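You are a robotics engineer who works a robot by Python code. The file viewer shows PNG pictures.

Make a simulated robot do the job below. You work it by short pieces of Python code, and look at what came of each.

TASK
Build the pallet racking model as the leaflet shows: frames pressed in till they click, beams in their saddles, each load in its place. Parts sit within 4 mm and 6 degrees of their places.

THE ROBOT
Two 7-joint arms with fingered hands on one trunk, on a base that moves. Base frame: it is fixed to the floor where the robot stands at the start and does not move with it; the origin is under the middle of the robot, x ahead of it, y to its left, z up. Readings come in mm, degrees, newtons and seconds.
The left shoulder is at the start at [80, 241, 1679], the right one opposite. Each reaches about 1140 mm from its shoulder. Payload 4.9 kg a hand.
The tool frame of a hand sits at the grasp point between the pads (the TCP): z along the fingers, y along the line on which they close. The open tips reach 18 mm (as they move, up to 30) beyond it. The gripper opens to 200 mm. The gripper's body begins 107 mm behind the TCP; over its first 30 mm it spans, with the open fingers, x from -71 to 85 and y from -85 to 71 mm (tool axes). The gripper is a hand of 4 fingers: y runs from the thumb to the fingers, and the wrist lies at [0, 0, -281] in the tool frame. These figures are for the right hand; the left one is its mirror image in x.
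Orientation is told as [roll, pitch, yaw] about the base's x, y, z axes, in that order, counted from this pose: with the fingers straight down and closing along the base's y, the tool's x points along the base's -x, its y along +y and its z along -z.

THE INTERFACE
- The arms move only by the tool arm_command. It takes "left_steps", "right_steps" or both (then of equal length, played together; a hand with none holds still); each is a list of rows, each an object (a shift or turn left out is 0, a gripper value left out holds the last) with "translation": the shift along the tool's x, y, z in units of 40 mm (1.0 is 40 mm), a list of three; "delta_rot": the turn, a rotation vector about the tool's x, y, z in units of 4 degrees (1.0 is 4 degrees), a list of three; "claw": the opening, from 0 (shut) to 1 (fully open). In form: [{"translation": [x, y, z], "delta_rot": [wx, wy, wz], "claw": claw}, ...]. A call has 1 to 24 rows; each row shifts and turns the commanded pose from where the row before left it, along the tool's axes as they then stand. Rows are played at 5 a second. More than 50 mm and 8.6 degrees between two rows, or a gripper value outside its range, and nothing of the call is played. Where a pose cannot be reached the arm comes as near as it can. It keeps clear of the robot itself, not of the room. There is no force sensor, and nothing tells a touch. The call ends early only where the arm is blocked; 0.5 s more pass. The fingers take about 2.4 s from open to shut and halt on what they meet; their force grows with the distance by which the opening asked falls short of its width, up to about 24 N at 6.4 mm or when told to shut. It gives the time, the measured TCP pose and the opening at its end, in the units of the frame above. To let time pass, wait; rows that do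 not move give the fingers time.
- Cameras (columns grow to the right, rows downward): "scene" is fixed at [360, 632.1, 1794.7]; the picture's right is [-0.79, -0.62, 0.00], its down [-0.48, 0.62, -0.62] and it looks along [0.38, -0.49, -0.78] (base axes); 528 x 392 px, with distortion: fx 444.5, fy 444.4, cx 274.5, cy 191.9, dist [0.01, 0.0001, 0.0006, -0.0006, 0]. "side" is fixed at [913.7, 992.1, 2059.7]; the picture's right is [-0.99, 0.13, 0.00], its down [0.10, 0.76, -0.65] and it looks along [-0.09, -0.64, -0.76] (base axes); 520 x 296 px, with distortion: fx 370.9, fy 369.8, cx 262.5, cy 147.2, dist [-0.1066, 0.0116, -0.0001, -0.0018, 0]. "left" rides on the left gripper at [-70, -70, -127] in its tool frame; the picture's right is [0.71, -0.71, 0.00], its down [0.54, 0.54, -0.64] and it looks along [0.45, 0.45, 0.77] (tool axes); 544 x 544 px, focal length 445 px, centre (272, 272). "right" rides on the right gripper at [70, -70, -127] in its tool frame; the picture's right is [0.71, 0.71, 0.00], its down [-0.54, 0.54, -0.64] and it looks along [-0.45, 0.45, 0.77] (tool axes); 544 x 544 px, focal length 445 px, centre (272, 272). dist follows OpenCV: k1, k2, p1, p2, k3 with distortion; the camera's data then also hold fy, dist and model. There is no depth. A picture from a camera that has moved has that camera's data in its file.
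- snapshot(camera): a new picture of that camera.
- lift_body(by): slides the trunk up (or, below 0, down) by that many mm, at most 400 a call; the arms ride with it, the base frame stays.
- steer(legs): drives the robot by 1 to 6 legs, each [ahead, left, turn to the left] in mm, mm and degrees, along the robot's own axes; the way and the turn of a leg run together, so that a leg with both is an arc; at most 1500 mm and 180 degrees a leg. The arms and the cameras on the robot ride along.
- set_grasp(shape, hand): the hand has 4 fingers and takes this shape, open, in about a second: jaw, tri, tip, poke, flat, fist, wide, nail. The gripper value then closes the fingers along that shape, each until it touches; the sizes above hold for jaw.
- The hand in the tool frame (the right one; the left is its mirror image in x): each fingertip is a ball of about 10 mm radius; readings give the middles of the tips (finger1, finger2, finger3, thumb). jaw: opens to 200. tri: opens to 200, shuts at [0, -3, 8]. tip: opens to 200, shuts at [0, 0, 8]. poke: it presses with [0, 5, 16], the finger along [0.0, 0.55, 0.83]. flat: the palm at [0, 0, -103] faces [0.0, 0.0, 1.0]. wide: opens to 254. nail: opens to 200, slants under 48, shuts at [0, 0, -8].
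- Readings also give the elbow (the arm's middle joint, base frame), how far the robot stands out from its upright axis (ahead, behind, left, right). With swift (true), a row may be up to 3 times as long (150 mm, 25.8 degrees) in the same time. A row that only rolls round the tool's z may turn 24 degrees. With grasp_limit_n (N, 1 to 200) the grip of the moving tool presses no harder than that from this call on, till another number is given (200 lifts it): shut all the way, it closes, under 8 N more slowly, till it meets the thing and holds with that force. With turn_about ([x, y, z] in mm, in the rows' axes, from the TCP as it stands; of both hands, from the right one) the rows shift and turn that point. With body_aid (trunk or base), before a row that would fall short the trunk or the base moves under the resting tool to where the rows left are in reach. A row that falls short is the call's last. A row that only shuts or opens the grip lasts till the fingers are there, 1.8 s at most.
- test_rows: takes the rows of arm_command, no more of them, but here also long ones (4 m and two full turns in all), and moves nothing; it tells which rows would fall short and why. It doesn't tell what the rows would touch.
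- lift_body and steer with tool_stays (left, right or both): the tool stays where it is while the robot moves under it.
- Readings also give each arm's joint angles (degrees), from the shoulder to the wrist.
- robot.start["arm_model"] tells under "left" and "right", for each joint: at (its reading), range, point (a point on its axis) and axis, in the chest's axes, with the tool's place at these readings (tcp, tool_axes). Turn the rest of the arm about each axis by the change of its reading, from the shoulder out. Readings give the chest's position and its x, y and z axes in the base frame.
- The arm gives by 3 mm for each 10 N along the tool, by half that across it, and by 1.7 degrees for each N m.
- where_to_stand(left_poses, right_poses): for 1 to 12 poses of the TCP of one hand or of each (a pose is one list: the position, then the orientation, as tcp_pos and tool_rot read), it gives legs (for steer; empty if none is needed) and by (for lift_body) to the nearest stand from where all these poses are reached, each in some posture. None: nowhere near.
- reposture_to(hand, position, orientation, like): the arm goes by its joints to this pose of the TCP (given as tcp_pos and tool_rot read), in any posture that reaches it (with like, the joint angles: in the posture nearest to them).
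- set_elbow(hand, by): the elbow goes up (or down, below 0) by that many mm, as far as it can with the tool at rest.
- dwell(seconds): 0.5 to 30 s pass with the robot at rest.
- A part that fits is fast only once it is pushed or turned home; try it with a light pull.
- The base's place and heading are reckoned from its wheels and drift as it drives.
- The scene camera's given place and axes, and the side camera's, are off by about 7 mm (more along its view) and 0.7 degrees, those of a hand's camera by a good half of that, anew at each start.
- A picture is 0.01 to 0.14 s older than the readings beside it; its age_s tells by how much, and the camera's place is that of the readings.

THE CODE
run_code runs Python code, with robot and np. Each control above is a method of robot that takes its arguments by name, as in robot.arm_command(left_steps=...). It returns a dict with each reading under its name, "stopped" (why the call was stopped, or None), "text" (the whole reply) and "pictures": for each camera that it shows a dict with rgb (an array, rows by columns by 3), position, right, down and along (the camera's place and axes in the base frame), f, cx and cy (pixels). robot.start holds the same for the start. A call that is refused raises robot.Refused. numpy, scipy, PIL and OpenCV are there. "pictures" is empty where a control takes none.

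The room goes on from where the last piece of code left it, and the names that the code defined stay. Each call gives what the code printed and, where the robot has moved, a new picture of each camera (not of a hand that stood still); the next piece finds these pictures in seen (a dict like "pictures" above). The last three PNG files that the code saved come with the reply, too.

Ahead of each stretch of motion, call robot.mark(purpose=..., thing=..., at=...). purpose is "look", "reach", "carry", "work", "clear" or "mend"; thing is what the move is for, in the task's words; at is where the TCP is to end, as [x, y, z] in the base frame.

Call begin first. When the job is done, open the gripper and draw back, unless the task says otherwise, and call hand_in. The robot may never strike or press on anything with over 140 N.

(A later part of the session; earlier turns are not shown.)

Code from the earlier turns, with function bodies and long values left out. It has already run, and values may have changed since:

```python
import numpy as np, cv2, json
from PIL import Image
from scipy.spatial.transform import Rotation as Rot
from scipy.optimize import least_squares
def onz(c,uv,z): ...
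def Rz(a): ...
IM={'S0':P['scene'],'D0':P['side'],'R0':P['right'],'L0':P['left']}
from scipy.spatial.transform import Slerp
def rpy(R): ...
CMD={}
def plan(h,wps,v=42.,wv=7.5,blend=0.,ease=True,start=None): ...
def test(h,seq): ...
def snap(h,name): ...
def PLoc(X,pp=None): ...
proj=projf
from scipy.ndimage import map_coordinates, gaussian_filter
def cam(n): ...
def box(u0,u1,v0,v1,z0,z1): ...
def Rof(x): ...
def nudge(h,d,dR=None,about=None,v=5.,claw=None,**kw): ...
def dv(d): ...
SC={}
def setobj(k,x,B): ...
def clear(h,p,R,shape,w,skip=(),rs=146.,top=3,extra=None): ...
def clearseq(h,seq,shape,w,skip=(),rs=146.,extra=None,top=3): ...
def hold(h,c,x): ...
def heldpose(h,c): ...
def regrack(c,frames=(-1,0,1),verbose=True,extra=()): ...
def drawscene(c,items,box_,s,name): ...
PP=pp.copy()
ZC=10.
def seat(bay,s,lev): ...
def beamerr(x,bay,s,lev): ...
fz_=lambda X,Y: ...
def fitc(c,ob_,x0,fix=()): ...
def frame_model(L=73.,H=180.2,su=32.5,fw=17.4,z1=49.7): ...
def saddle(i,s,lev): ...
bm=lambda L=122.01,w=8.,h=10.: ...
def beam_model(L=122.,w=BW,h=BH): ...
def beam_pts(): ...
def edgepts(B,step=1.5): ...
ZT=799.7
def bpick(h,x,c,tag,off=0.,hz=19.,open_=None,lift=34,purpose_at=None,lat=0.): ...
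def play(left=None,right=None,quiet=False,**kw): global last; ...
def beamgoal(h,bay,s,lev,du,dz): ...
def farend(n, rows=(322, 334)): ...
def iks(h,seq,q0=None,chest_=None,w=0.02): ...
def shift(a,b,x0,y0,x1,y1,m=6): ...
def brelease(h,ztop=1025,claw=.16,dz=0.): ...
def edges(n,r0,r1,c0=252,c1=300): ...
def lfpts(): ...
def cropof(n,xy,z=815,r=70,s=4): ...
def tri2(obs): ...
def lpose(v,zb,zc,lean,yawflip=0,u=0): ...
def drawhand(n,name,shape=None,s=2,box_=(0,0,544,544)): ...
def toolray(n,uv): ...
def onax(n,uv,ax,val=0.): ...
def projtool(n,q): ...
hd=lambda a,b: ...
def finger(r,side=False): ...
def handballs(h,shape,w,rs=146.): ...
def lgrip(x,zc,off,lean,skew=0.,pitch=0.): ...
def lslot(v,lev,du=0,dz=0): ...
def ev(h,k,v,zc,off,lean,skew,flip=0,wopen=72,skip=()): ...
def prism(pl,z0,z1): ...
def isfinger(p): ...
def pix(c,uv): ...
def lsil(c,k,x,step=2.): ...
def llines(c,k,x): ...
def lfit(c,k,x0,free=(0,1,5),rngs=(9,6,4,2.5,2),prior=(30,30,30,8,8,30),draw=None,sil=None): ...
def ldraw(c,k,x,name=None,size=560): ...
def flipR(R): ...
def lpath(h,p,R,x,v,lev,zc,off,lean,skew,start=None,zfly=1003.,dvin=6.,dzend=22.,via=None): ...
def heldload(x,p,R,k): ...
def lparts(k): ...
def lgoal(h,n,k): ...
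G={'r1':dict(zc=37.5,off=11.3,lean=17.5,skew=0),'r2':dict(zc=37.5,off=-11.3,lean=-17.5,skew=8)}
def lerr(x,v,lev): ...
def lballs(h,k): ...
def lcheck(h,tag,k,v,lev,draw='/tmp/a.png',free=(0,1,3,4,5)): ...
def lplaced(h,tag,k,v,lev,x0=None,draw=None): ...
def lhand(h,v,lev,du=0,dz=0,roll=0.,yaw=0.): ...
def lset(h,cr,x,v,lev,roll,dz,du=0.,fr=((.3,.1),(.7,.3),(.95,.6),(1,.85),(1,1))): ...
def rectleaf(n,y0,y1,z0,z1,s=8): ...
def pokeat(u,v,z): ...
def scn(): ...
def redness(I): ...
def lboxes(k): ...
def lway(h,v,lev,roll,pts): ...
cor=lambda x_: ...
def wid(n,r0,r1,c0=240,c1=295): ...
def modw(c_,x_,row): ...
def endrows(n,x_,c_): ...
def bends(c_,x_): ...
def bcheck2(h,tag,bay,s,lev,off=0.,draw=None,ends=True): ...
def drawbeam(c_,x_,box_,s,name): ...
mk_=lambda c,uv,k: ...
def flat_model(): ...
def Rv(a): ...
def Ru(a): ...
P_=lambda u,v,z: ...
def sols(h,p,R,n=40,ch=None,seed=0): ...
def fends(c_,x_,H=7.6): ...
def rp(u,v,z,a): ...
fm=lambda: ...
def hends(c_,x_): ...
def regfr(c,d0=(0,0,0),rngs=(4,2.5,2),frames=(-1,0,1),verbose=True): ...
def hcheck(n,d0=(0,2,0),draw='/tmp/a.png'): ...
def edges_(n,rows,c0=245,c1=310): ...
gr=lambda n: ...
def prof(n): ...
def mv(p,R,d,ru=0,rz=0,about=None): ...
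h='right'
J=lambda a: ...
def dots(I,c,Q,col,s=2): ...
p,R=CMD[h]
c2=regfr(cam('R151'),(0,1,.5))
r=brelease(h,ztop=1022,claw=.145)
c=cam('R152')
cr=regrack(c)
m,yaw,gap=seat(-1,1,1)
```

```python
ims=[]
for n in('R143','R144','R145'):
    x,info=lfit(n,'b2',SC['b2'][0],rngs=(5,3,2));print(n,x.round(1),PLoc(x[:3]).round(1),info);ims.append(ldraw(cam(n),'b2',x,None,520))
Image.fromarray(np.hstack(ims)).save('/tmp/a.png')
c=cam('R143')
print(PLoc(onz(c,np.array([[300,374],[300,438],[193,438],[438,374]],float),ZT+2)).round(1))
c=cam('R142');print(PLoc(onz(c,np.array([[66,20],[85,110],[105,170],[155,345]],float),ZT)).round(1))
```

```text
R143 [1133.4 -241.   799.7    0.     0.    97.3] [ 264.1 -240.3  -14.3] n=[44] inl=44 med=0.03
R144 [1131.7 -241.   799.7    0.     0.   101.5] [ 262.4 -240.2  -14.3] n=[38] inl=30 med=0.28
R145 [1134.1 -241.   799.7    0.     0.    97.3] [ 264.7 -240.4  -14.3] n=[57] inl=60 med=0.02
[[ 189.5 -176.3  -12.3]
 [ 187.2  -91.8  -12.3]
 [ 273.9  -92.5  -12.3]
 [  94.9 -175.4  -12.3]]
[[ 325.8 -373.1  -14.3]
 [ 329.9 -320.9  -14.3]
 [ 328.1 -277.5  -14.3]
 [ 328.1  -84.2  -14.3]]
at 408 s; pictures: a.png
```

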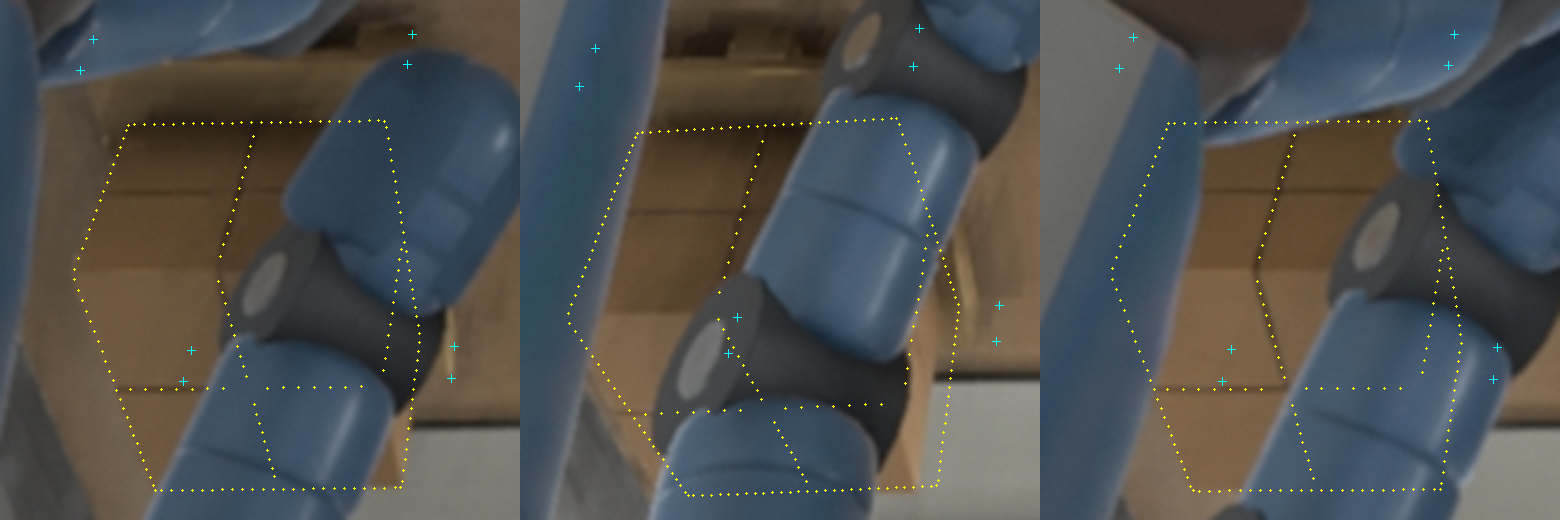

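```python
setobj('b2',[1133.7,-241.0,ZT,0,0,97.3],lboxes('b2'));setobj('g2',SC['g2'][0],lboxes('g2'))
setobj('stand',np.r_[PP[:3],0,0,PP[3]],np.array([box(95,283,-176.5,242,-14.3,-11),box(140,275,-92,-86,-14,100)]))
xk=SC['b2'][0];print(ZC)
for lean in(22,26,30):
  for pitch,skew in((0,0),(-5,0),(5,0),(0,8),(0,-8),(-4,5),(-6,6)):
    zc=35.5-abs(pitch)*.5
    p,R=lgrip(xk,zc,2,lean,skew,pitch);a=clear(h,p,R,'jaw',68,skip=('b2',),top=3);own=clear(h,p,R,'jaw',68,skip=[k for k in SC if k!='b2'],top=1)
    p2,R2=lgrip(lslot(36.8,1),zc,2,lean,skew,pitch);b=clear(h,p2,R2,'jaw',64,top=2)
    print(lean,pitch,skew,a,own,'|',b)
```

```text
10.0
22 0 0 [(1.8, 'leaflet', 'palm'), (6.4, 'wall', 'f[-1, 0]0'), (11.0, 'table', 'f[1, 0]2')] [(5.9, 'b2', 'f[0, -1]2')] | [(7.4, 'frame1', 'f[1, 0]1'), (11.4, 'frame0', 'f[-1, 0]2')]
22 -5 0 [(6.3, 'wall', 'f[-1, 0]0'), (8.5, 'table', 'f[1, 0]2'), (14.5, 'leaflet', 'palm')] [(5.6, 'b2', 'f[0, 1]2')] | [(5.3, 'frame1', 'f[1, 0]1'), (8.8, 'frame0', 'f[-1, 0]2')]
22 5 0 [(-9.7, 'leaflet', 'palm'), (6.5, 'wall', 'f[-1, 0]0'), (8.5, 'table', 'f[1, 0]2')] [(5.6, 'b2', 'f[0, -1]2')] | [(5.3, 'frame1', 'f[1, 0]1'), (8.8, 'frame0', 'f[-1, 0]2')]
22 0 8 [(7.0, 'wall', 'f[-1, 0]0'), (10.0, 'leaflet', 'f[0, 1]0'), (11.0, 'table', 'f[1, 0]2')] [(5.4, 'b2', 'f[0, 1]2')] | [(7.8, 'frame1', 'f[1, 0]1'), (11.4, 'frame0', 'f[-1, 0]2')]
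22 0 -8 [(-4.5, 'leaflet', 'palm'), (6.8, 'wall', 'f[-1, 0]0'), (11.0, 'table', 'f[1, 0]2')] [(5.4, 'b2', 'f[0, -1]2')] | [(7.8, 'frame1', 'f[1, 0]1'), (11.4, 'frame0', 'f[-1, 0]2')]
22 -4 5 [(6.6, 'wall', 'f[-1, 0]0'), (8.7, 'table', 'f[1, 0]2'), (14.5, 'leaflet', 'f[0, 1]0')] [(5.4, 'b2', 'f[0, 1]2')] | [(5.5, 'frame1', 'f[1, 0]1'), (9.5, 'frame0', 'f[-1, 0]2')]
22 -6 6 [(6.7, 'wall', 'f[-1, 0]0'), (7.6, 'table', 'f[1, 0]2'), (17.4, 'leaflet', 'f[0, 1]0')] [(5.1, 'b2', 'f[0, 1]2')] | [(4.5, 'frame1', 'f[1, 0]1'), (8.7, 'frame0', 'f[-1, 0]2')]
26 0 0 [(2.1, 'leaflet', 'palm'), (8.1, 'table', 'f[1, 0]2'), (12.2, 'wall', 'f[-1, 0]0')] [(5.9, 'b2', 'f[0, -1]2')] | [(2.6, 'frame1', 'f[1, 0]1'), (14.0, 'frame0', 'f[-1, 0]2')]
26 -5 0 [(5.7, 'table', 'f[1, 0]2'), (12.1, 'leaflet', 'f[0, 1]0'), (12.1, 'wall', 'f[-1, 0]0')] [(5.6, 'b2', 'f[0, 1]2')] | [(0.4, 'frame1', 'f[1, 0]1'), (11.4, 'frame0', 'f[-1, 0]2')]
26 5 0 [(-10.0, 'leaflet', 'palm'), (5.7, 'table', 'f[1, 0]2'), (12.3, 'wall', 'f[-1, 0]0')] [(5.6, 'b2', 'f[0, -1]2')] | [(0.4, 'frame1', 'f[1, 0]1'), (11.4, 'frame0', 'f[-1, 0]2')]
26 0 8 [(6.8, 'leaflet', 'f[0, 1]0'), (8.1, 'table', 'f[1, 0]2'), (12.7, 'wall', 'f[-1, 0]0')] [(5.3, 'b2', 'f[0, 1]2')] | [(3.1, 'frame1', 'f[1, 0]1'), (14.0, 'frame0', 'f[-1, 0]2')]
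26 0 -8 [(-7.1, 'leaflet', 'palm'), (8.1, 'table', 'f[1, 0]2'), (12.6, 'wall', 'f[-1, 0]0')] [(5.3, 'b2', 'f[0, -1]2')] | [(3.0, 'frame1', 'f[1, 0]1'), (14.0, 'frame0', 'f[-1, 0]2')]
26 -4 5 [(5.9, 'table', 'f[1, 0]2'), (11.3, 'leaflet', 'f[0, 1]0'), (12.4, 'wall', 'f[-1, 0]0')] [(5.4, 'b2', 'f[0, 1]2')] | [(0.6, 'frame1', 'f[1, 0]1'), (12.2, 'frame0', 'f[-1, 0]2')]
26 -6 6 [(4.7, 'table', 'f[1, 0]2'), (12.4, 'wall', 'f[-1, 0]0'), (14.8, 'leaflet', 'f[0, 1]0')] [(5.1, 'b2', 'f[0, 1]2')] | [(-0.5, 'frame1', 'f[1, 0]1'), (11.3, 'frame0', 'f[-1, 0]2')]
30 0 0 [(3.5, 'leaflet', 'palm'), (5.3, 'table', 'f[1, 0]2'), (16.6, 'wall', 'f[-1, 0]1')] [(5.6, 'b2', 'f[1, 0]2')] | [(-2.5, 'frame1', 'f[1, 0]1'), (16.5, 'frame0', 'f[-1, 0]2')]
30 -5 0 [(2.9, 'table', 'f[1, 0]2'), (8.5, 'leaflet', 'f[0, 1]0'), (16.6, 'wall', 'f[-1, 0]1')] [(4.9, 'b2', 'f[1, 0]2')] | [(-4.5, 'frame1', 'f[1, 0]1'), (13.9, 'frame0', 'f[-1, 0]2')]
30 5 0 [(-8.3, 'leaflet', 'palm'), (2.9, 'table', 'f[1, 0]2'), (16.7, 'wall', 'f[-1, 0]1')] [(4.9, 'b2', 'f[1, 0]2')] | [(-4.5, 'frame1', 'f[1, 0]1'), (13.9, 'frame0', 'f[-1, 0]2')]
30 0 8 [(4.8, 'leaflet', 'f[0, 1]0'), (5.3, 'table', 'f[1, 0]2'), (17.1, 'wall', 'f[-1, 0]1')] [(5.3, 'b2', 'f[1, 0]2')] | [(-2.0, 'frame1', 'f[1, 0]1'), (16.5, 'frame0', 'f[-1, 0]2')]
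30 0 -8 [(-8.1, 'leaflet', 'palm'), (5.3, 'table', 'f[1, 0]2'), (17.0, 'wall', 'f[-1, 0]1')] [(5.3, 'b2', 'f[1, 0]2')] | [(-2.0, 'frame1', 'f[1, 0]1'), (16.5, 'frame0', 'f[-1, 0]2')]
30 -4 5 [(3.1, 'table', 'f[1, 0]2'), (9.1, 'leaflet', 'f[0, 1]0'), (16.8, 'wall', 'f[-1, 0]1')] [(4.8, 'b2', 'f[1, 0]2')] | [(-4.4, 'frame1', 'f[1, 0]1'), (14.7, 'frame0', 'f[-1, 0]2')]
30 -6 6 [(2.0, 'table', 'f[1, 0]2'), (13.1, 'leaflet', 'f[0, 1]0'), (16.9, 'wall', 'f[-1, 0]1')] [(4.5, 'b2', 'f[1, 0]2')] | [(-5.7, 'frame1', 'f[1, 0]1'), (13.8, 'frame0', 'f[-1, 0]2')]
at 408 s; pictures: none, as the robot has not moved
```

```python
G['b2']=dict(zc=34.5,off=2,lean=22,skew=3,pitch=-3)
p,R=lgrip(xk,**G['b2']);pre=p-R[:,2]*42+dv([0,-6,0]);print(PLoc(p).round(1),PLoc(pre).round(1),rpy(R))
R0=CMD[h][1];sl=Slerp([0,1],Rot.from_matrix([R0,R]))
wps=[(P_(60,-160,220),sl(.2).as_matrix(),.35),(P_(140,-265,185),sl(.7).as_matrix()),(pre-R[:,2]*45+dv([0,-14,0]),R),(pre,R)]
sq=plan(h,wps,v=[36,42,36,18],blend=.8);print(len(sq),clearseq(h,sq,'jaw',72,top=5));t_=test(h,sq+[(p,R,None)]);print(t_[:120])
print(clearseq(h,sq+plan(h,[(p,R)],v=8,start=(pre,R)),'jaw',70,top=5))
```

```text
[ 258.6 -241.2   29.5] [ 243.  -250.2   68.3] [  3.23427425 -22.12526667   9.08486427]
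13 [(1.0, 'leaflet', 'f[0, 1]0', 9), (16.5, 'frame-1', 'f[1, 0]2', 0), (21.1, 'wall', 'f[-1, 0]0', 12), (27.3, 'b2', 'f[0, 1]2', 12), (40.9, 'frame0', 'f[0, 1]2', 0)]
every row is in reach
right fingertips at the last pose, as now bent (base frame): [[1109.0, -245.0, 827.0], [1126.0, -2
[(1.6, 'leaflet', 'f[0, 1]1', 9), (5.6, 'b2', 'f[0, 1]2', 18), (6.0, 'wall', 'f[-1, 0]0', 19), (9.5, 'table', 'f[1, 0]2', 19), (16.7, 'frame-1', 'f[1, 0]2', 0)]
at 408 s; pictures: scene, side
```

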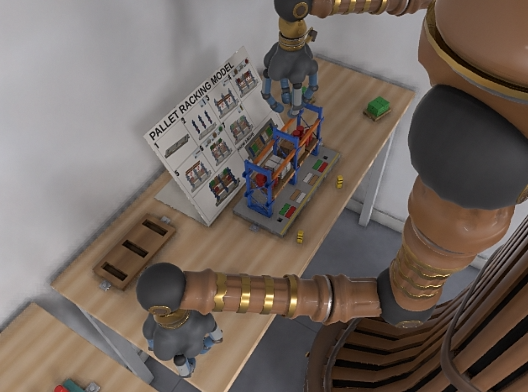

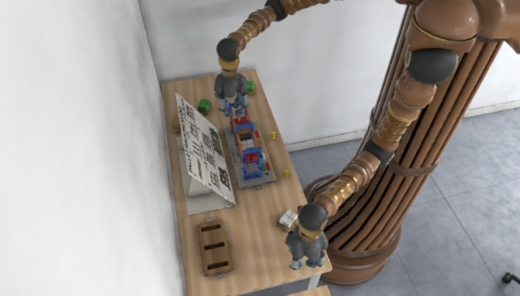

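```python
pre=p-R[:,2]*40+dv([0,-12,0])
wps=[(P_(55,-170,224),sl(.2).as_matrix(),.35),(P_(130,-290,185),sl(.7).as_matrix()),(P_(222,-292,100),R),(pre,R)]
sq=plan(h,wps,v=[36,42,38,18],blend=.8);print(len(sq),clearseq(h,sq,'jaw',72,top=5));t_=test(h,sq+[(p,R,None)]);print(t_[:120])
cl=clearseq(h,sq,'jaw',72,top=1)[0][0]
if t_.startswith('every') and cl>12:
    robot.mark(purpose='reach',thing='brown load',at=p.tolist())
    r=play(right=sq);snap('right','R153')
    x,info=lfit('R153','b2',xk,draw='/tmp/a.png');print(x.round(1),info,r['right_fingertips'])
```

```text
14 [(10.0, 'leaflet', 'f[0, 1]0', 13), (17.0, 'frame-1', 'f[1, 0]2', 0), (20.4, 'wall', 'f[-1, 0]0', 13), (24.5, 'b2', 'f[0, 1]2', 13), (41.2, 'frame0', 'f[0, 1]2', 0)]
every row is in reach
right fingertips at the last pose, as now bent (base frame): [[1109.0, -245.0, 827.0], [1126.0, -2
at 408 s; pictures: scene, side
```

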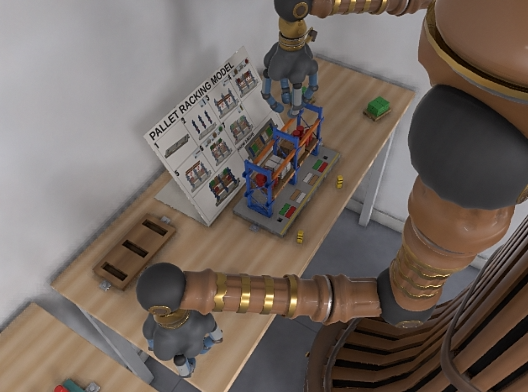

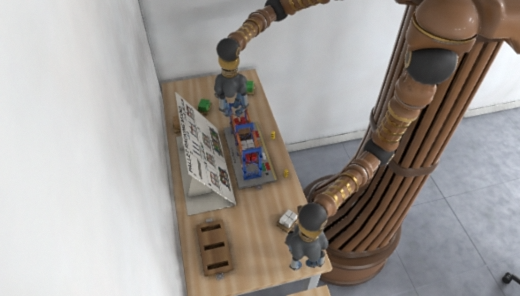

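```python
G['b2']=dict(zc=33.8,off=2,lean=22,skew=4,pitch=-4.5)
p,R=lgrip(xk,**G['b2']);sl=Slerp([0,1],Rot.from_matrix([R0,R]))
pre=p+dv([-8,-20,34])
wps=[(P_(55,-170,224),sl(.2).as_matrix(),.35),(P_(130,-290,185),sl(.7).as_matrix()),(P_(226,-295,100),R),(pre,R)]
sq=plan(h,wps,v=[36,42,38,18],blend=.8);print(len(sq),clearseq(h,sq,'jaw',72,top=5));t_=test(h,sq+[(p,R,None)]);print(t_[:120])
for d in([-5,-10,26],[-2,-4,18],[0,-2,9],[0,0,0]): print(d,clear(h,p+dv(d),R,'jaw',70,top=3))
cl=clearseq(h,sq,'jaw',72,top=1)[0][0]
if t_.startswith('every') and cl>12:
    robot.mark(purpose='reach',thing='brown load',at=p.tolist())
    r=play(right=sq);snap('right','R153')
    x,info=lfit('R153','b2',xk,draw='/tmp/a.png');print(x.round(1),info,r['right_fingertips'])
```

```text
14 [(13.5, 'wall', 'f[-1, 0]0', 13), (16.9, 'frame-1', 'f[1, 0]2', 0), (20.3, 'leaflet', 'f[0, 1]0', 13), (21.8, 'b2', 'f[0, 1]2', 13), (41.3, 'frame0', 'f[0, 1]2', 0)]
every row is in reach
right fingertips at the last pose, as now bent (base frame): [[1109.0, -246.0, 826.0], [1126.0, -2
[-5, -10, 26] [(11.0, 'wall', 'f[-1, 0]0'), (14.6, 'b2', 'f[0, 1]2'), (14.7, 'leaflet', 'f[0, 1]0')]
[-2, -4, 18] [(8.0, 'wall', 'f[-1, 0]0'), (10.1, 'b2', 'f[0, 1]2'), (11.5, 'leaflet', 'f[0, 1]0')]
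[0, -2, 9] [(6.0, 'b2', 'f[0, 1]2'), (6.0, 'wall', 'f[-1, 0]0'), (13.2, 'leaflet', 'f[0, 1]0')]
[0, 0, 0] [(6.0, 'wall', 'f[-1, 0]0'), (6.4, 'b2', 'f[0, 1]2'), (8.7, 'table', 'f[1, 0]2')]
 t=412.3 r cmd [1122.5, -263.5, 876.7] err [-0.5, -0.3, -0.1] [-0.1, -0.1, 0.2] w 71.5 el [626, -418, 1208] q [50, 47, -81, 72, 47, -61, -80]
[1135.2 -241.3  799.7    0.     0.    96.9] n=[104] inl=70 med=0.02 [[45.2, 0.1, 8.9], [0.1, 45.2, 8.4], [-45.2, -0.7, 7.9], [0.6, -45.0, 7.4]]
at 412 s; pictures: scene, right, side, a.png
```

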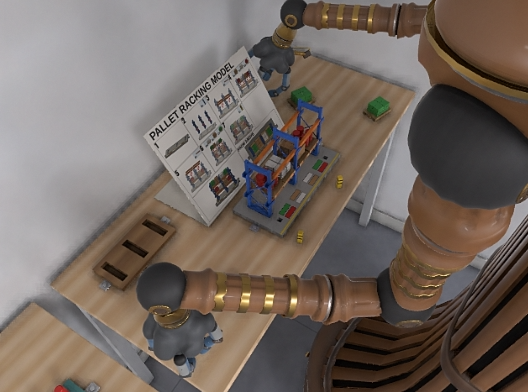

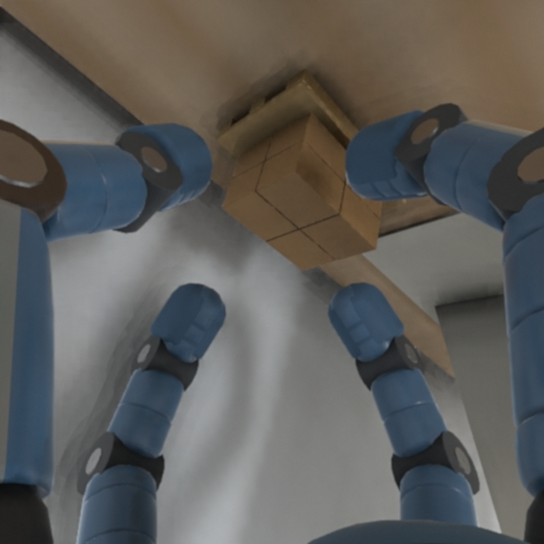

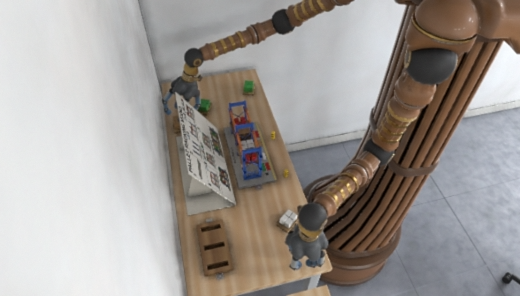

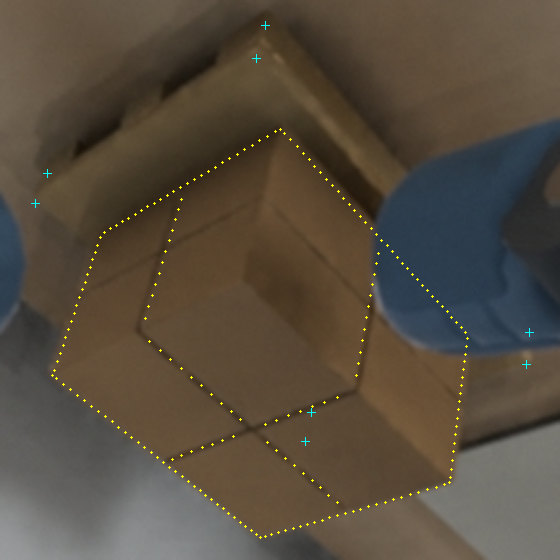

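```python
setobj('b2',x,lboxes('b2'))
p,R=lgoal(h,'R153','b2');print(PLoc(p).round(1))
sq=[(p+dv(d),R,c_) for d,c_ in(([-7,-15,31],.34),([-5,-8,25],None),([-3,-3,17],None),([-1.5,-1,9],None),([-.5,0,3],None),([-.3,0,-.5],None),([-.3,0,-.5],None))]
print(clearseq(h,sq,'jaw',69,top=4))
r=play(right=sq);snap('right','R154');c=cam('R154')
x,info=lfit(c,'b2',SC['b2'][0],rngs=(5,3,2),draw='/tmp/a.png');print(x.round(1),info,r['right_fingertips'])
print('pinch centre in load',(Rof(x).T@(c['tp']+c['tR']@[0,0,8]-x[:3])).round(1))
```

```text
[ 260.8 -241.7   28.8]
[(4.4, 'wall', 'f[-1, 0]0', 5), (6.1, 'b2', 'f[0, 1]2', 4), (8.4, 'table', 'f[1, 0]2', 5), (11.3, 'leaflet', 'f[0, 1]0', 2)]
 t=413.8 r cmd [1130.0, -242.7, 842.2] err [-0.6, 0.1, 0.2] [-0.0, -0.1, 0.2] w 67.5 el [640, -393, 1201] q [45, 46, -80, 66, 46, -57, -80]
[1135.1 -241.   799.7    0.     0.    96.3] n=[103] inl=87 med=0.26 [[43.8, 0.1, 8.1], [0.2, 44.0, 8.2], [-44.0, 0.1, 7.9], [0.1, -44.3, 7.9]]
pinch centre in load [-0.3  2.2 34.9]
at 414 s; pictures: scene, right, side, a.png
```

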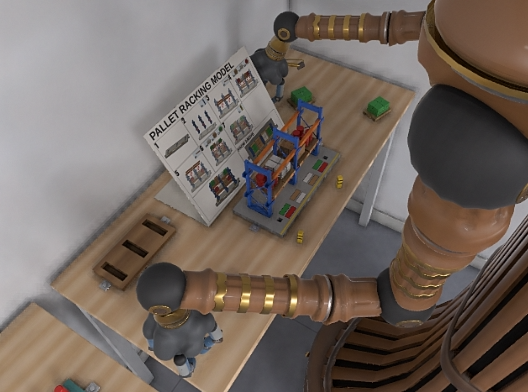

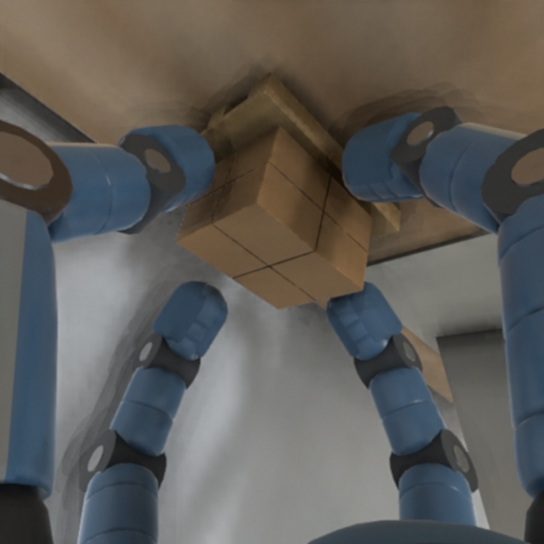

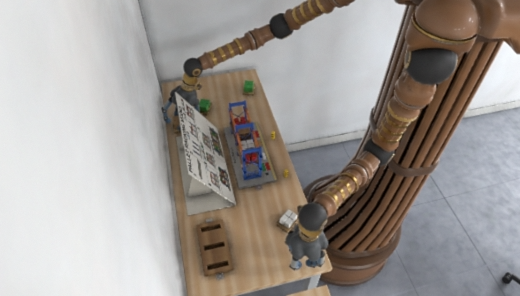

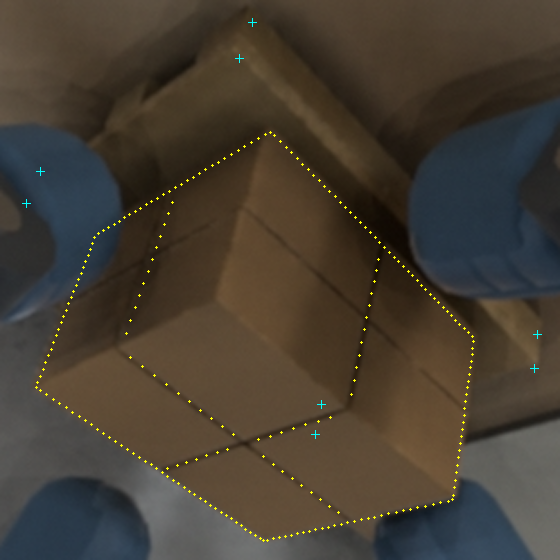

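```python
p,R=CMD[h];xk=x.copy()
r=play(right=[(p,R,.243),(p,R,None),(p,R,None)],grasp_limit_n=4.5);print(r['right_grip_width'],r['right_fingertips'])
snap('right','R155');c=cam('R155');x,info=lfit(c,'b2',xk,rngs=(5,3,2));print(x.round(1),info);hold(h,c,x)
if 50<r['right_grip_width']<58:
    robot.mark(purpose='carry',thing='brown load',at=lhand(h,36.8,1)[0].tolist())
    r=play(right=[(p+dv(d),R,None) for d in([0,0,3],[-1,-2,9],[-4,-10,17],[-10,-24,26],[-17,-38,35])]);print(r['right_grip_width'],r['right_fingertips'])
    snap('right','R156');c=cam('R156');xa=heldpose(h,c);x,info=lfit(c,'b2',xa,free=range(6),rngs=(5,3,2),draw='/tmp/a.png');print(xa.round(1),x.round(1),info)
```

```text
t=415.2 r cmd [1130.0, -242.7, 842.2] err [-0.8, -0.0, 0.4] [-0.1, -0.1, 0.1] w 51.7 el [638, -394, 1201] q [45, 46, -80, 66, 46, -57, -80]
51.7 [[31.7, -0.4, 7.0], [0.2, 36.4, 8.1], [-32.1, -0.3, 6.1], [-0.6, -35.7, 7.3]]
[1135.3 -238.8  799.7    0.     0.    96.4] n=[89] inl=69 med=0.31
 t=416.7 r cmd [1117.5, -282.4, 877.2] err [-0.8, -1.0, 0.1] [-0.0, -0.1, 0.2] w 51.6 el [617, -427, 1210] q [52, 47, -81, 72, 48, -61, -82]
51.6 [[31.7, -0.4, 7.0], [0.2, 36.4, 8.1], [-32.1, -0.3, 6.1], [-0.6, -35.7, 7.3]]
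[ 1.1223e+03 -2.7880e+02  8.3500e+02  0.0000e+00 -1.0000e-01  9.6500e+01] [ 1.1232e+03 -2.8130e+02  8.3640e+02 -3.5000e+00  8.0000e-01  9.5200e+01] n=[88] inl=83 med=0.03
at 417 s; pictures: scene, right, side, a.png
```

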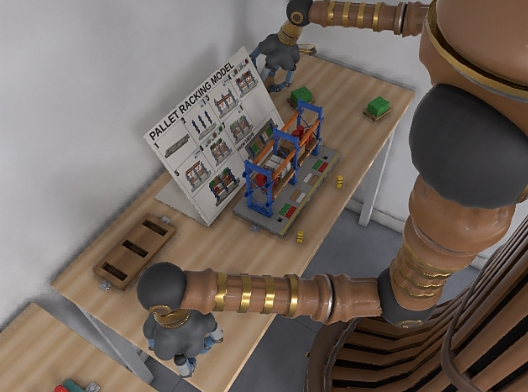

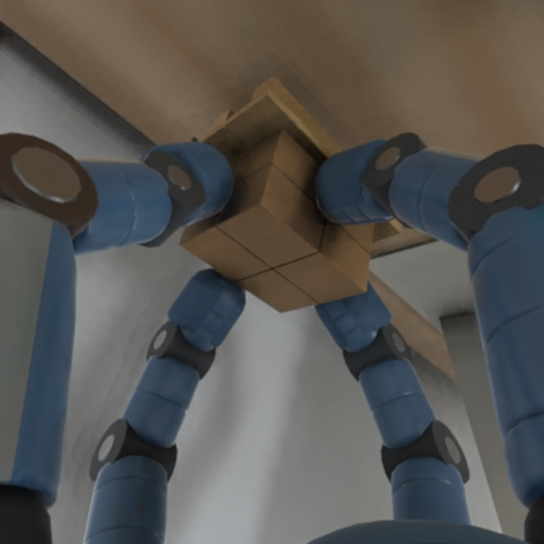

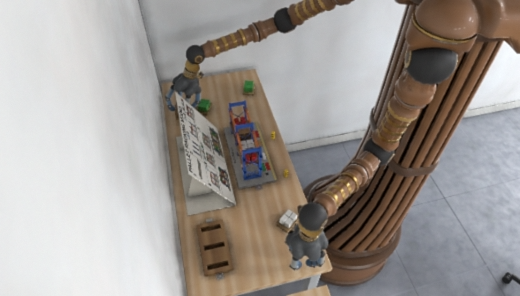

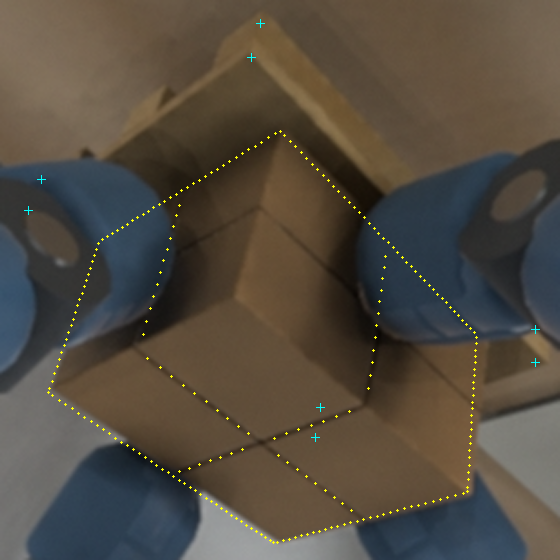

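```python
def bfeat(c,x,dim):
    A,B,H,zs=dim;o=Rof(x).T@(c['position']-x[:3]);S=[]
    sa,sb=np.sign(o[0]),np.sign(o[1]);va,vb=abs(o[0])>A+15,abs(o[1])>B+15
    for s in(-1,1):
        S.append(('e',(-A+2,s*B,H),(A-2,s*B,H)));S.append(('e',(s*A,-B+2,H),(s*A,B-2,H)))
    for a in(-1,1):
        for b in(-1,1):
            if (va and a==sa) or (vb and b==sb): S.append(('e',(a*A,b*B,12),(a*A,b*B,H-2)))
    S+=[('l',(-A+2,0,H),(-2,0,H)),('l',(2,0,H),(A-2,0,H)),('l',(0,-B+2,H),(0,-2,H)),('l',(0,2,H),(0,B-2,H))]
    if va: S+=[('l',(sa*A,0,12),(sa*A,0,H-2)),('l',(sa*A,-B+2,zs),(sa*A,B-2,zs))]
    if vb: S+=[('l',(0,sb*B,12),(0,sb*B,H-2)),('l',(-A+2,sb*B,zs),(A-2,sb*B,zs))]
    Q=[];T=[];K=[]
    for k,a,b in S:
        a=np.array(a,float);b=np.array(b,float);L=np.linalg.norm(b-a)
        for f in np.linspace(0,1,24): Q.append(a+(b-a)*f);T.append((b-a)/L);K.append(k=='l')
    return np.array(Q),np.array(T),np.array(K)
def cfit(c,x0,dim,free=range(6),fitdim=False,rngs=(5,3,2,1.5),draw=None,prior=(30,30,30,8,8,30)):
    x=np.array(x0[:6],float);xp=x.copy();dim=np.array(dim,float);free=list(free)
    for rng in rngs:
        Q,T,K=bfeat(c,x,dim);R=Rof(x);uv=proj(c,x[:3]+Q@R.T);t=proj(c,x[:3]+(Q+T*.5)@R.T)-uv;t/=np.linalg.norm(t,axis=1)[:,None];N=np.c_[-t[:,1],t[:,0]];ss=np.arange(-rng-4,rng+4.01,.25)
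        pr=sum(pix(c,uv[:,None]+ss[None,:,None]*N[:,None]+a*t[:,None]) for a in(-1.5,-.5,.5,1.5))/4;g=pr.mean(-1)
        dl=gaussian_filter(g,(0,3.5),order=(0,2))*12/(gaussian_filter(g,(0,12))+10)
        de=np.linalg.norm(gaussian_filter(pr,(0,3,0),order=(0,1,0)),axis=2)*3/(gaussian_filter(g,(0,12))+10)
        d=np.where(K[:,None],dl,de);d[:,:16]=0;d[:,-16:]=0;i=d.argmax(1);ar=np.arange(len(i))
        good=(d[ar,i]>np.where(K,.012,.02))&(i>16)&(i<len(ss)-17)&~isfinger(pr[ar,np.clip(i-14,0,len(ss)-1)])&~isfinger(pr[ar,np.clip(i+14,0,len(ss)-1)])&(uv.min(1)>4)&(uv.max(1)<539)
        E=uv+ss[i][:,None]*N;x1=x.copy()
        def f(y):
            z=x.copy();z[free]=y[:len(free)];dm=y[len(free):] if fitdim else dim
            Qq=bfeat(c,x1,dm)[0] if fitdim else Q
            return np.r_[((proj(c,z[:3]+Qq@Rof(z).T)-E)*N).sum(1)[good]/.4,((z-xp)/np.array(prior))[free]]
        s=least_squares(f,np.r_[x[free],dim] if fitdim else x[free],loss='cauchy');x[free]=s.x[:len(free)]
        if fitdim: dim=s.x[len(free):]
    info='n=%d inl=%d med=%.2f'%(good.sum(),(abs(s.fun)<2).sum(),np.median(abs(s.fun))*.4)
    if draw:
        uv=proj(c,x[:3]+bfeat(c,x,dim)[0]@Rof(x).T);x0_,y0_=np.clip(uv.mean(0)-120,0,304).astype(int);I=cv2.resize(c['rgb'][y0_:y0_+240,x0_:x0_+240],None,fx=3.5,fy=3.5,interpolation=cv2.INTER_CUBIC).copy()
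        for p_,g_ in zip(uv,good): cv2.circle(I,tuple(np.round((p_-[x0_,y0_]+.5)*3.5-.5).astype(int)),1,(255,255,0) if g_ else (255,0,0),-1)
        Image.fromarray(I).save(draw)
    return x,dim,info
for n in('R153','R154'):
    x_,dm,info=cfit(cam(n),xk,(27.6,21.5,41.5,25),free=(0,1,5),fitdim=True,draw='/tmp/a.png');print(n,x_.round(2).tolist(),dm.round(2),info)
    print('   ',[np.round(a,2).tolist() if not isinstance(a,str) else a for a in cfit(cam(n),x_,dm)])
DIMB=dm
for n in('R155','R156'):
    x0_=x_ if n=='R155' else xa
    for d0 in(0,-2.5):
        x1=x0_.copy();x1[1]+=d0 if n=='R156' else 0
        x2,_,info=cfit(cam(n),x1,DIMB,rngs=(7,5,3,2,1.5),draw='/tmp/b.png');print(n,x2.round(2).tolist(),info)
```

```text
R153 [1135.46, -241.04, 799.7, 0.0, 0.0, 96.81] [28.5  22.19 41.25 23.97] n=327 inl=314 med=0.22
    [[1135.35, -241.29, 799.72, 0.17, 0.33, 96.76], [28.5, 22.19, 41.25, 23.97], 'n=325 inl=318 med=0.24']
R154 [1135.03, -241.44, 799.7, 0.0, 0.0, 96.96] [28.33 21.94 41.65 24.33] n=335 inl=317 med=0.23
    [[1134.99, -241.53, 799.72, 0.03, 0.08, 96.94], [28.33, 21.94, 41.65, 24.33], 'n=334 inl=319 med=0.23']
R155 [1135.08, -239.71, 800.37, -1.06, -0.38, 97.16] n=272 inl=257 med=0.25
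R155 [1135.08, -239.71, 800.37, -1.06, -0.38, 97.16] n=272 inl=257 med=0.25
R156 [1122.26, -279.63, 835.58, -1.37, -0.66, 97.22] n=270 inl=262 med=0.22
R156 [1122.28, -279.55, 835.54, -1.36, -0.7, 97.27] n=271 inl=261 med=0.24
at 417 s; pictures: a.png, b.png
```

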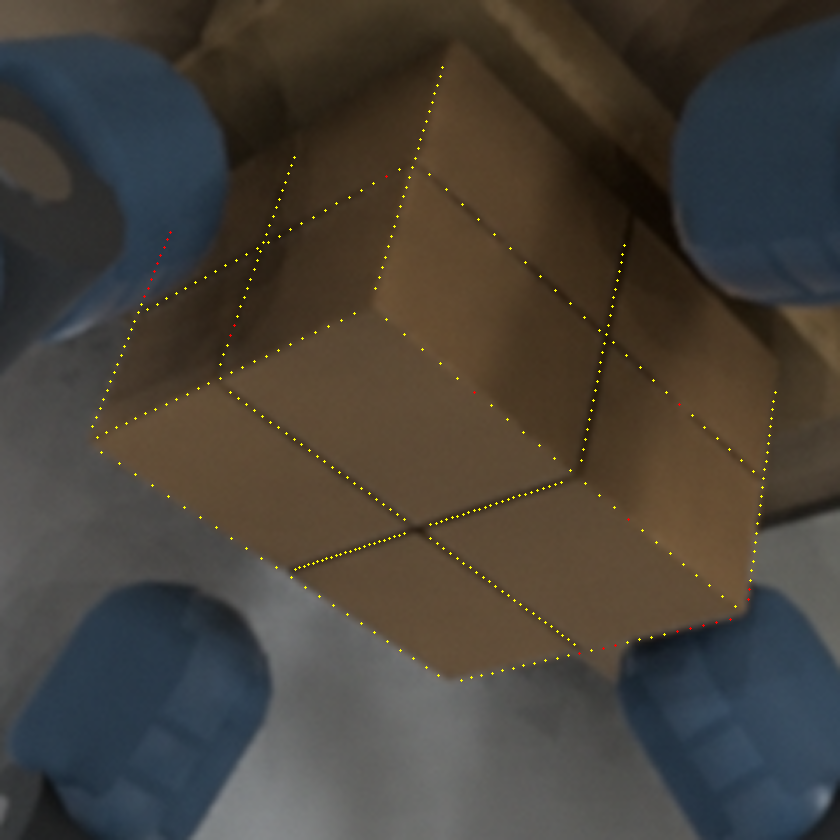

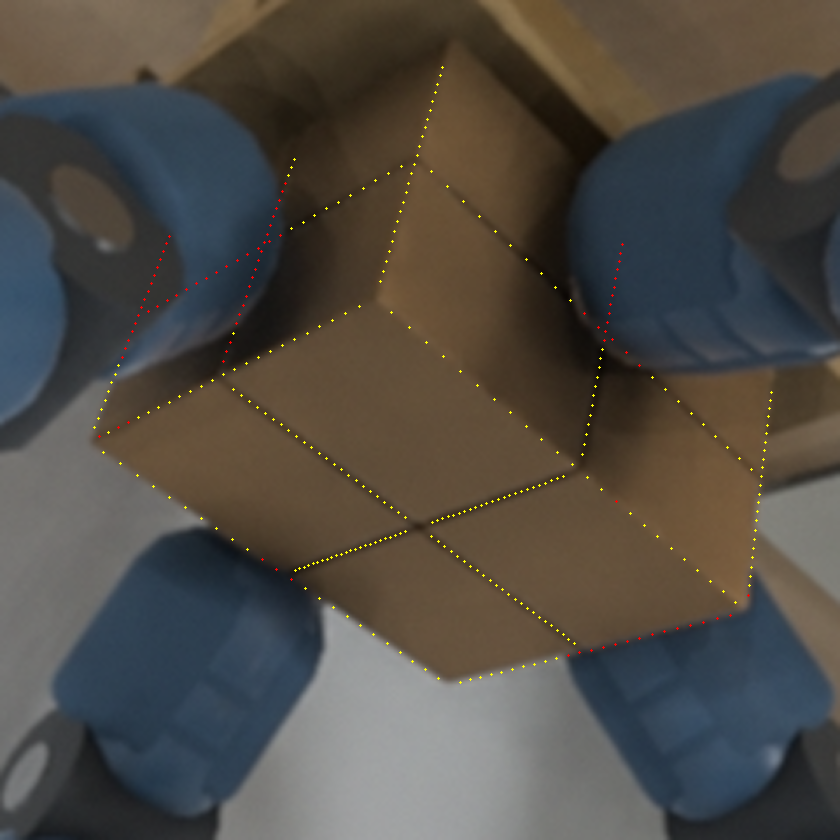

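```python
hold(h,cam('R156'),x2);SC.pop('b2',None);LFLIP=False
g,Rg=lhand(h,36.8+1.5,1,0,11);R0=CMD[h][1];sl=Slerp([0,1],Rot.from_matrix([R0,Rg]));print(PLoc(g).round(1),rpy(Rg))
wps=[(P_(195,-312,135),sl(.1).as_matrix()),(P_(105,-265,232),sl(.42).as_matrix()),(P_(30,-110,246),sl(.78).as_matrix()),(g+dv([0,4,44]),Rg),(g+dv([0,2,20]),Rg),(g,Rg)]
sq=plan(h,wps,v=[30,36,40,36,14,8],wv=7,blend=.7);print(len(sq),clearseq(h,sq,'jaw',50,extra=lballs(h,'b2'),top=6));t_=test(h,sq);print(t_[:120])
```

```text
[ -2.2  43.  196.7] [  4.08402544 -20.91648003 -81.03325344]
22 [(7.6, 'frame0', 'held', 21), (11.1, 'beamLF1', 'held', 21), (11.1, 'beamLR1', 'held', 21), (19.0, 'frame1', 'f[1, 0]1', 21), (19.8, 'beamRF1', 'held', 21), (20.0, 'beamRR1', 'held', 21)]
every row is in reach
right fingertips at the last pose, as now bent (base frame): [[831.0, 35.0, 992.0], [871.0, 12.0,
at 417 s; pictures: scene, side
```

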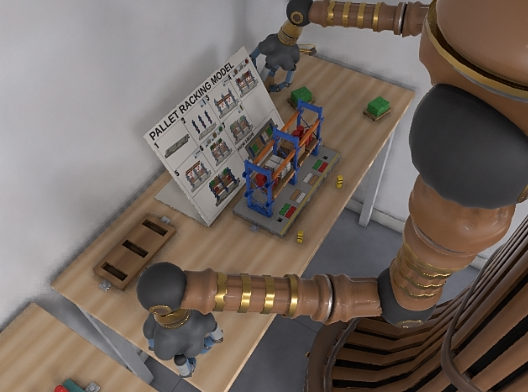

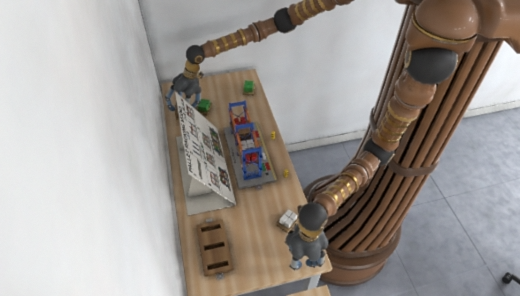

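```python
ex=lballs(h,'b2');print([clear(h,p_,R_,'jaw',50,extra=ex,top=1)[0][0] for p_,R_,_ in sq])
r=play(right=sq);print(r['right_fingertips'])
def ccheck(h,tag,v,dim,d0=(0,0,0),draw='/tmp/a.png'):
    n=h[0].upper()+tag;snap(h,n);c=cam(n);cr=regrack(c);c2=regfr(c,(cr['tp']-c['tp'])@Rz(PP[3]));xa=heldpose(h,cr);x,_,info=cfit(cr,xa,dim,draw=draw)
    hold(h,cr,x);print(n,'fit',lerr(x,v,1).tolist(),info,'| by hold',lerr(xa,v,1).tolist(),'| frames only',lerr(heldpose(h,c2),v,1).tolist());return x,cr
x,cr=ccheck(h,'157',36.8,DIMB)
```

```text
[33.9, 38.0, 46.8, 54.2, 59.4, 68.6, 78.0, 82.8, 63.1, 42.4, 22.1, 25.7, 23.2, 36.5, 21.8, 20.5, 17.9, 13.3, 9.6, 8.7, 8.0, 7.6]
 t=422.4 r cmd [836.0, 9.6, 1010.7] err [-3.1, -1.0, -1.1] [-0.1, -0.2, 0.3] w 50.2 el [780, -307, 1341] q [22, 69, -106, 111, 58, -103, 83]
[[31.7, -0.4, 7.0], [0.2, 36.4, 8.1], [-31.7, -1.2, 6.8], [0.0, -34.7, 8.8]]
  rack [120, 170, 94, 34] [-0.21, -0.91, -0.3, 0.17, 0.08, 0.16] [0.08, 0.24, 0.24, 0.39]
  frames [170, 91, 34] [-0.81, -0.91, 0.55] [0.33, -0.04, 0.14, -0.38] [0.16, 0.28, 0.21]
R157 fit [-1.8, 0.3, 9.3, 0.7, -0.2, 0.7] n=254 inl=252 med=0.23 | by hold [-2.0, -0.0, 9.8, 0.2, -0.1, 0.5] | frames only [-2.0, 0.6, 10.1, 0.9, -0.3, 0.7]
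at 422 s; pictures: scene, right, side, a.png
```

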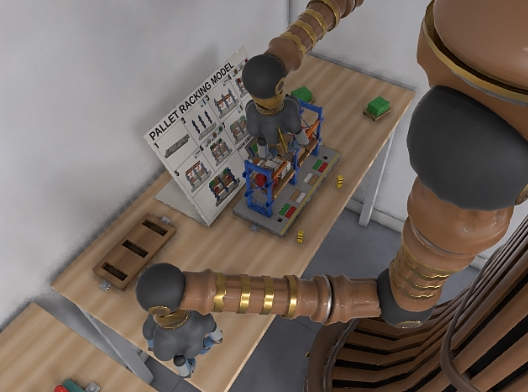

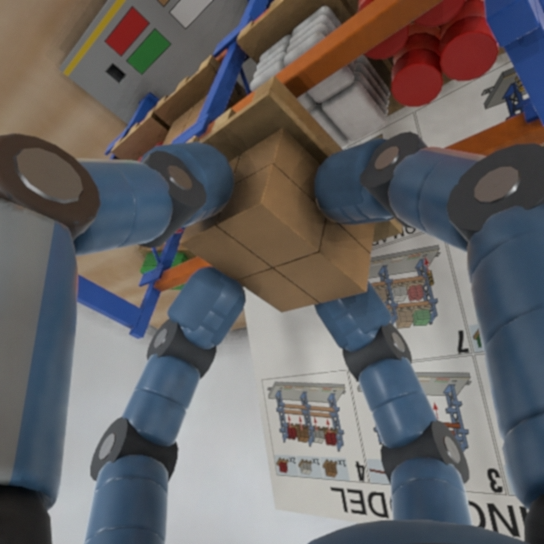

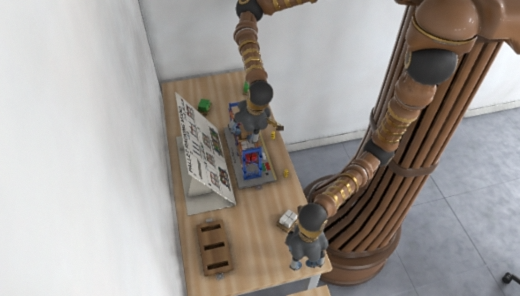

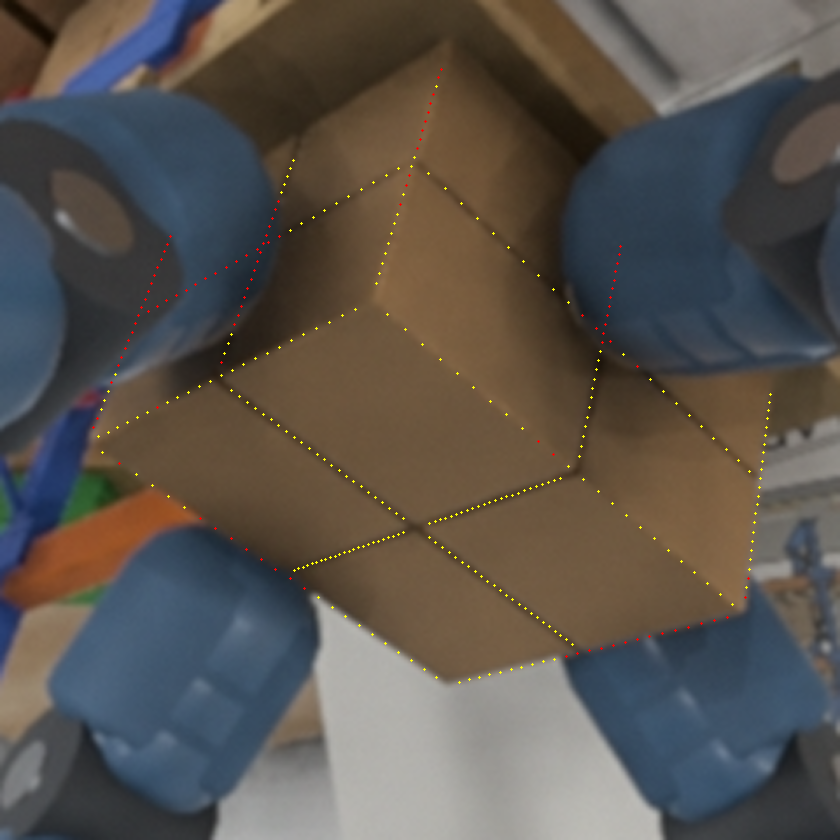

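```python
def lset2(h,cr,v,dz,du=0.,roll=0.,fr=((.4,.12),(.85,.35),(1,.62),(1,.85),(1,1))):
    p0,R0=CMD[h];g,Rg=lhand(h,v,1,du,dz,roll);M=Rg@cr['tR'].T;Rg2=M@R0;d=g-cr['tp'];sl=Slerp([0,1],Rot.from_matrix([R0,Rg2]))
    return play(**{h:[(p0+d*[f1,f1,f2],sl(f1).as_matrix(),None) for f1,f2 in fr]})
r=lset2(h,cr,36.8,-.3,du=.2);x,cr=ccheck(h,'158',36.8,DIMB);print(r['right_fingertips'],clear(h,cr['tp'],cr['tR'],'jaw',64,top=3))
```

```text
t=423.6 r cmd [838.2, 10.1, 1001.0] err [-1.0, -2.3, 0.5] [0.1, -0.1, 0.2] w 50.6 el [789, -296, 1359] q [20, 72, -109, 109, 60, -100, 85]
  rack [123, 166, 76, 34] [-0.78, -0.27, -0.16, 0.06, 0.06, 0.16] [0.09, 0.2, 0.28, 0.44]
  frames [161, 61, 30] [-1.1, 0.09, -0.25] [0.04, -0.09, 0.09, -0.48] [0.14, 0.48, 0.41]
R158 fit [1.3, -0.3, 0.7, -0.5, 0.0, -0.1] n=242 inl=238 med=0.24 | by hold [1.2, -0.3, 0.5, -0.1, 0.1, -0.1] | frames only [1.2, -0.3, 0.9, -0.5, -0.1, -0.1]
[[32.0, 0.1, 8.3], [0.2, 36.4, 8.1], [-31.1, -0.1, 7.3], [0.0, -34.7, 8.8]] [(7.2, 'frame1', 'f[1, 0]1'), (9.4, 'frame0', 'f[-1, 0]2'), (23.4, 'beamLF1', 'f[1, 0]2')]
at 424 s; pictures: scene, right, side, a.png
```

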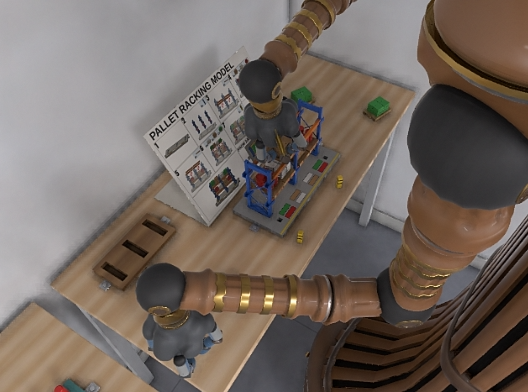

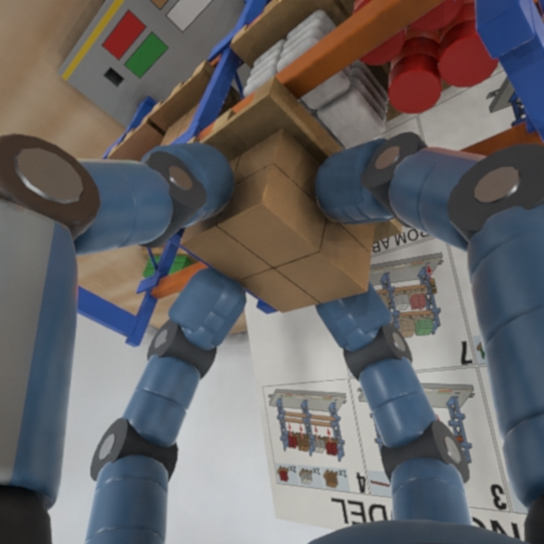

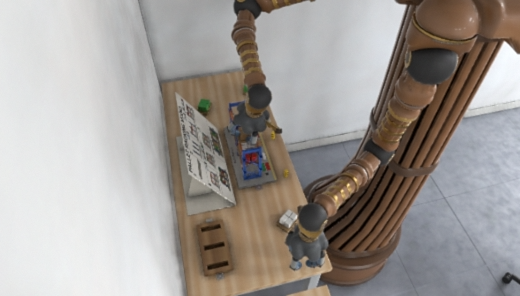

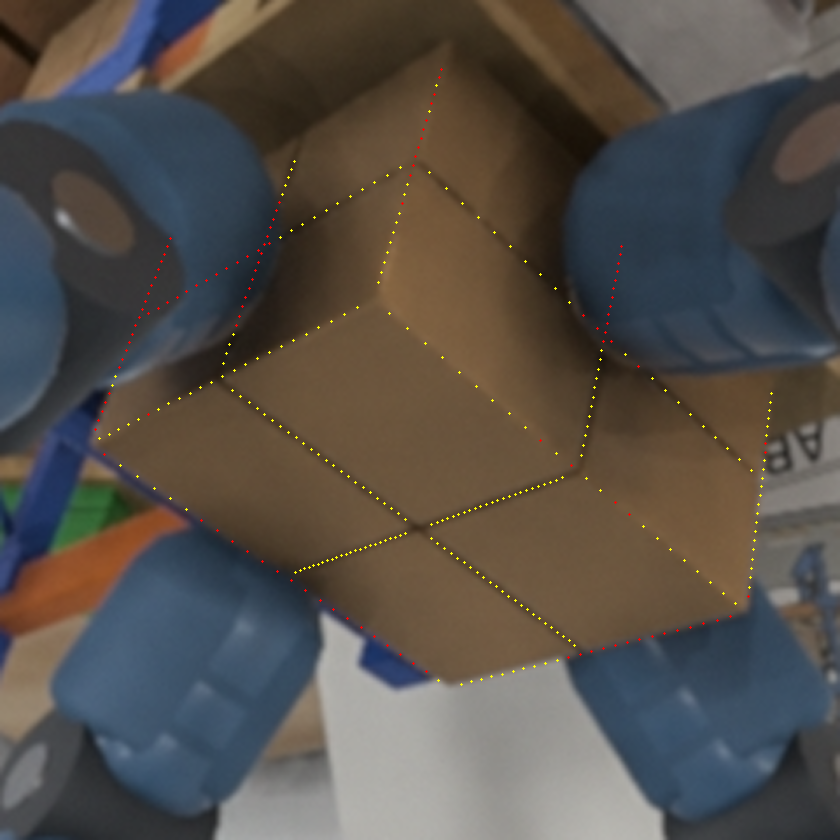

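```python
p,R=CMD[h]
robot.mark(purpose='clear',thing='brown load',at=(p+dv([0,6,48])).tolist())
r=play(right=[(p,R,.33),(p,R,None)],grasp_limit_n=200);print(r['right_fingertips'])
r=play(right=[(p+dv(d),R,None) for d in([0,.5,4],[0,2,14],[0,4,30],[0,6,48])])
snap(h,'R159');cr=regrack(cam('R159'));x,_,info=cfit(cr,lslot(36.8,1),DIMB,draw='/tmp/a.png');print(lerr(x,36.8,1),info)
setobj('bL1',x,lboxes('b2'))
```

```text
t=425.0 r cmd [838.2, 10.1, 1001.0] err [-0.9, -2.3, 0.9] [0.1, -0.1, 0.2] w 66.4 el [792, -300, 1357] q [20, 72, -109, 109, 60, -100, 85]
[[42.0, 0.2, 7.7], [0.2, 43.0, 8.2], [-42.0, 0.0, 8.0], [0.0, -42.6, 8.9]]
 t=426.3 r cmd [837.5, 16.1, 1049.0] err [-2.0, -1.8, 0.3] [0.2, -0.2, 0.2] w 66.5 el [806, -292, 1402] q [18, 78, -107, 112, 67, -101, 88]
  rack [94, 199, 125, 36] [0.31, -0.74, 0.49, 0.06, 0.16, -0.03] [0.08, 0.48, 0.26, 0.52]
[ 1.6 -0.8 -0.8  0.   0.7 -0.5] n=271 inl=265 med=0.24
at 426 s; pictures: scene, right, side, a.png
```

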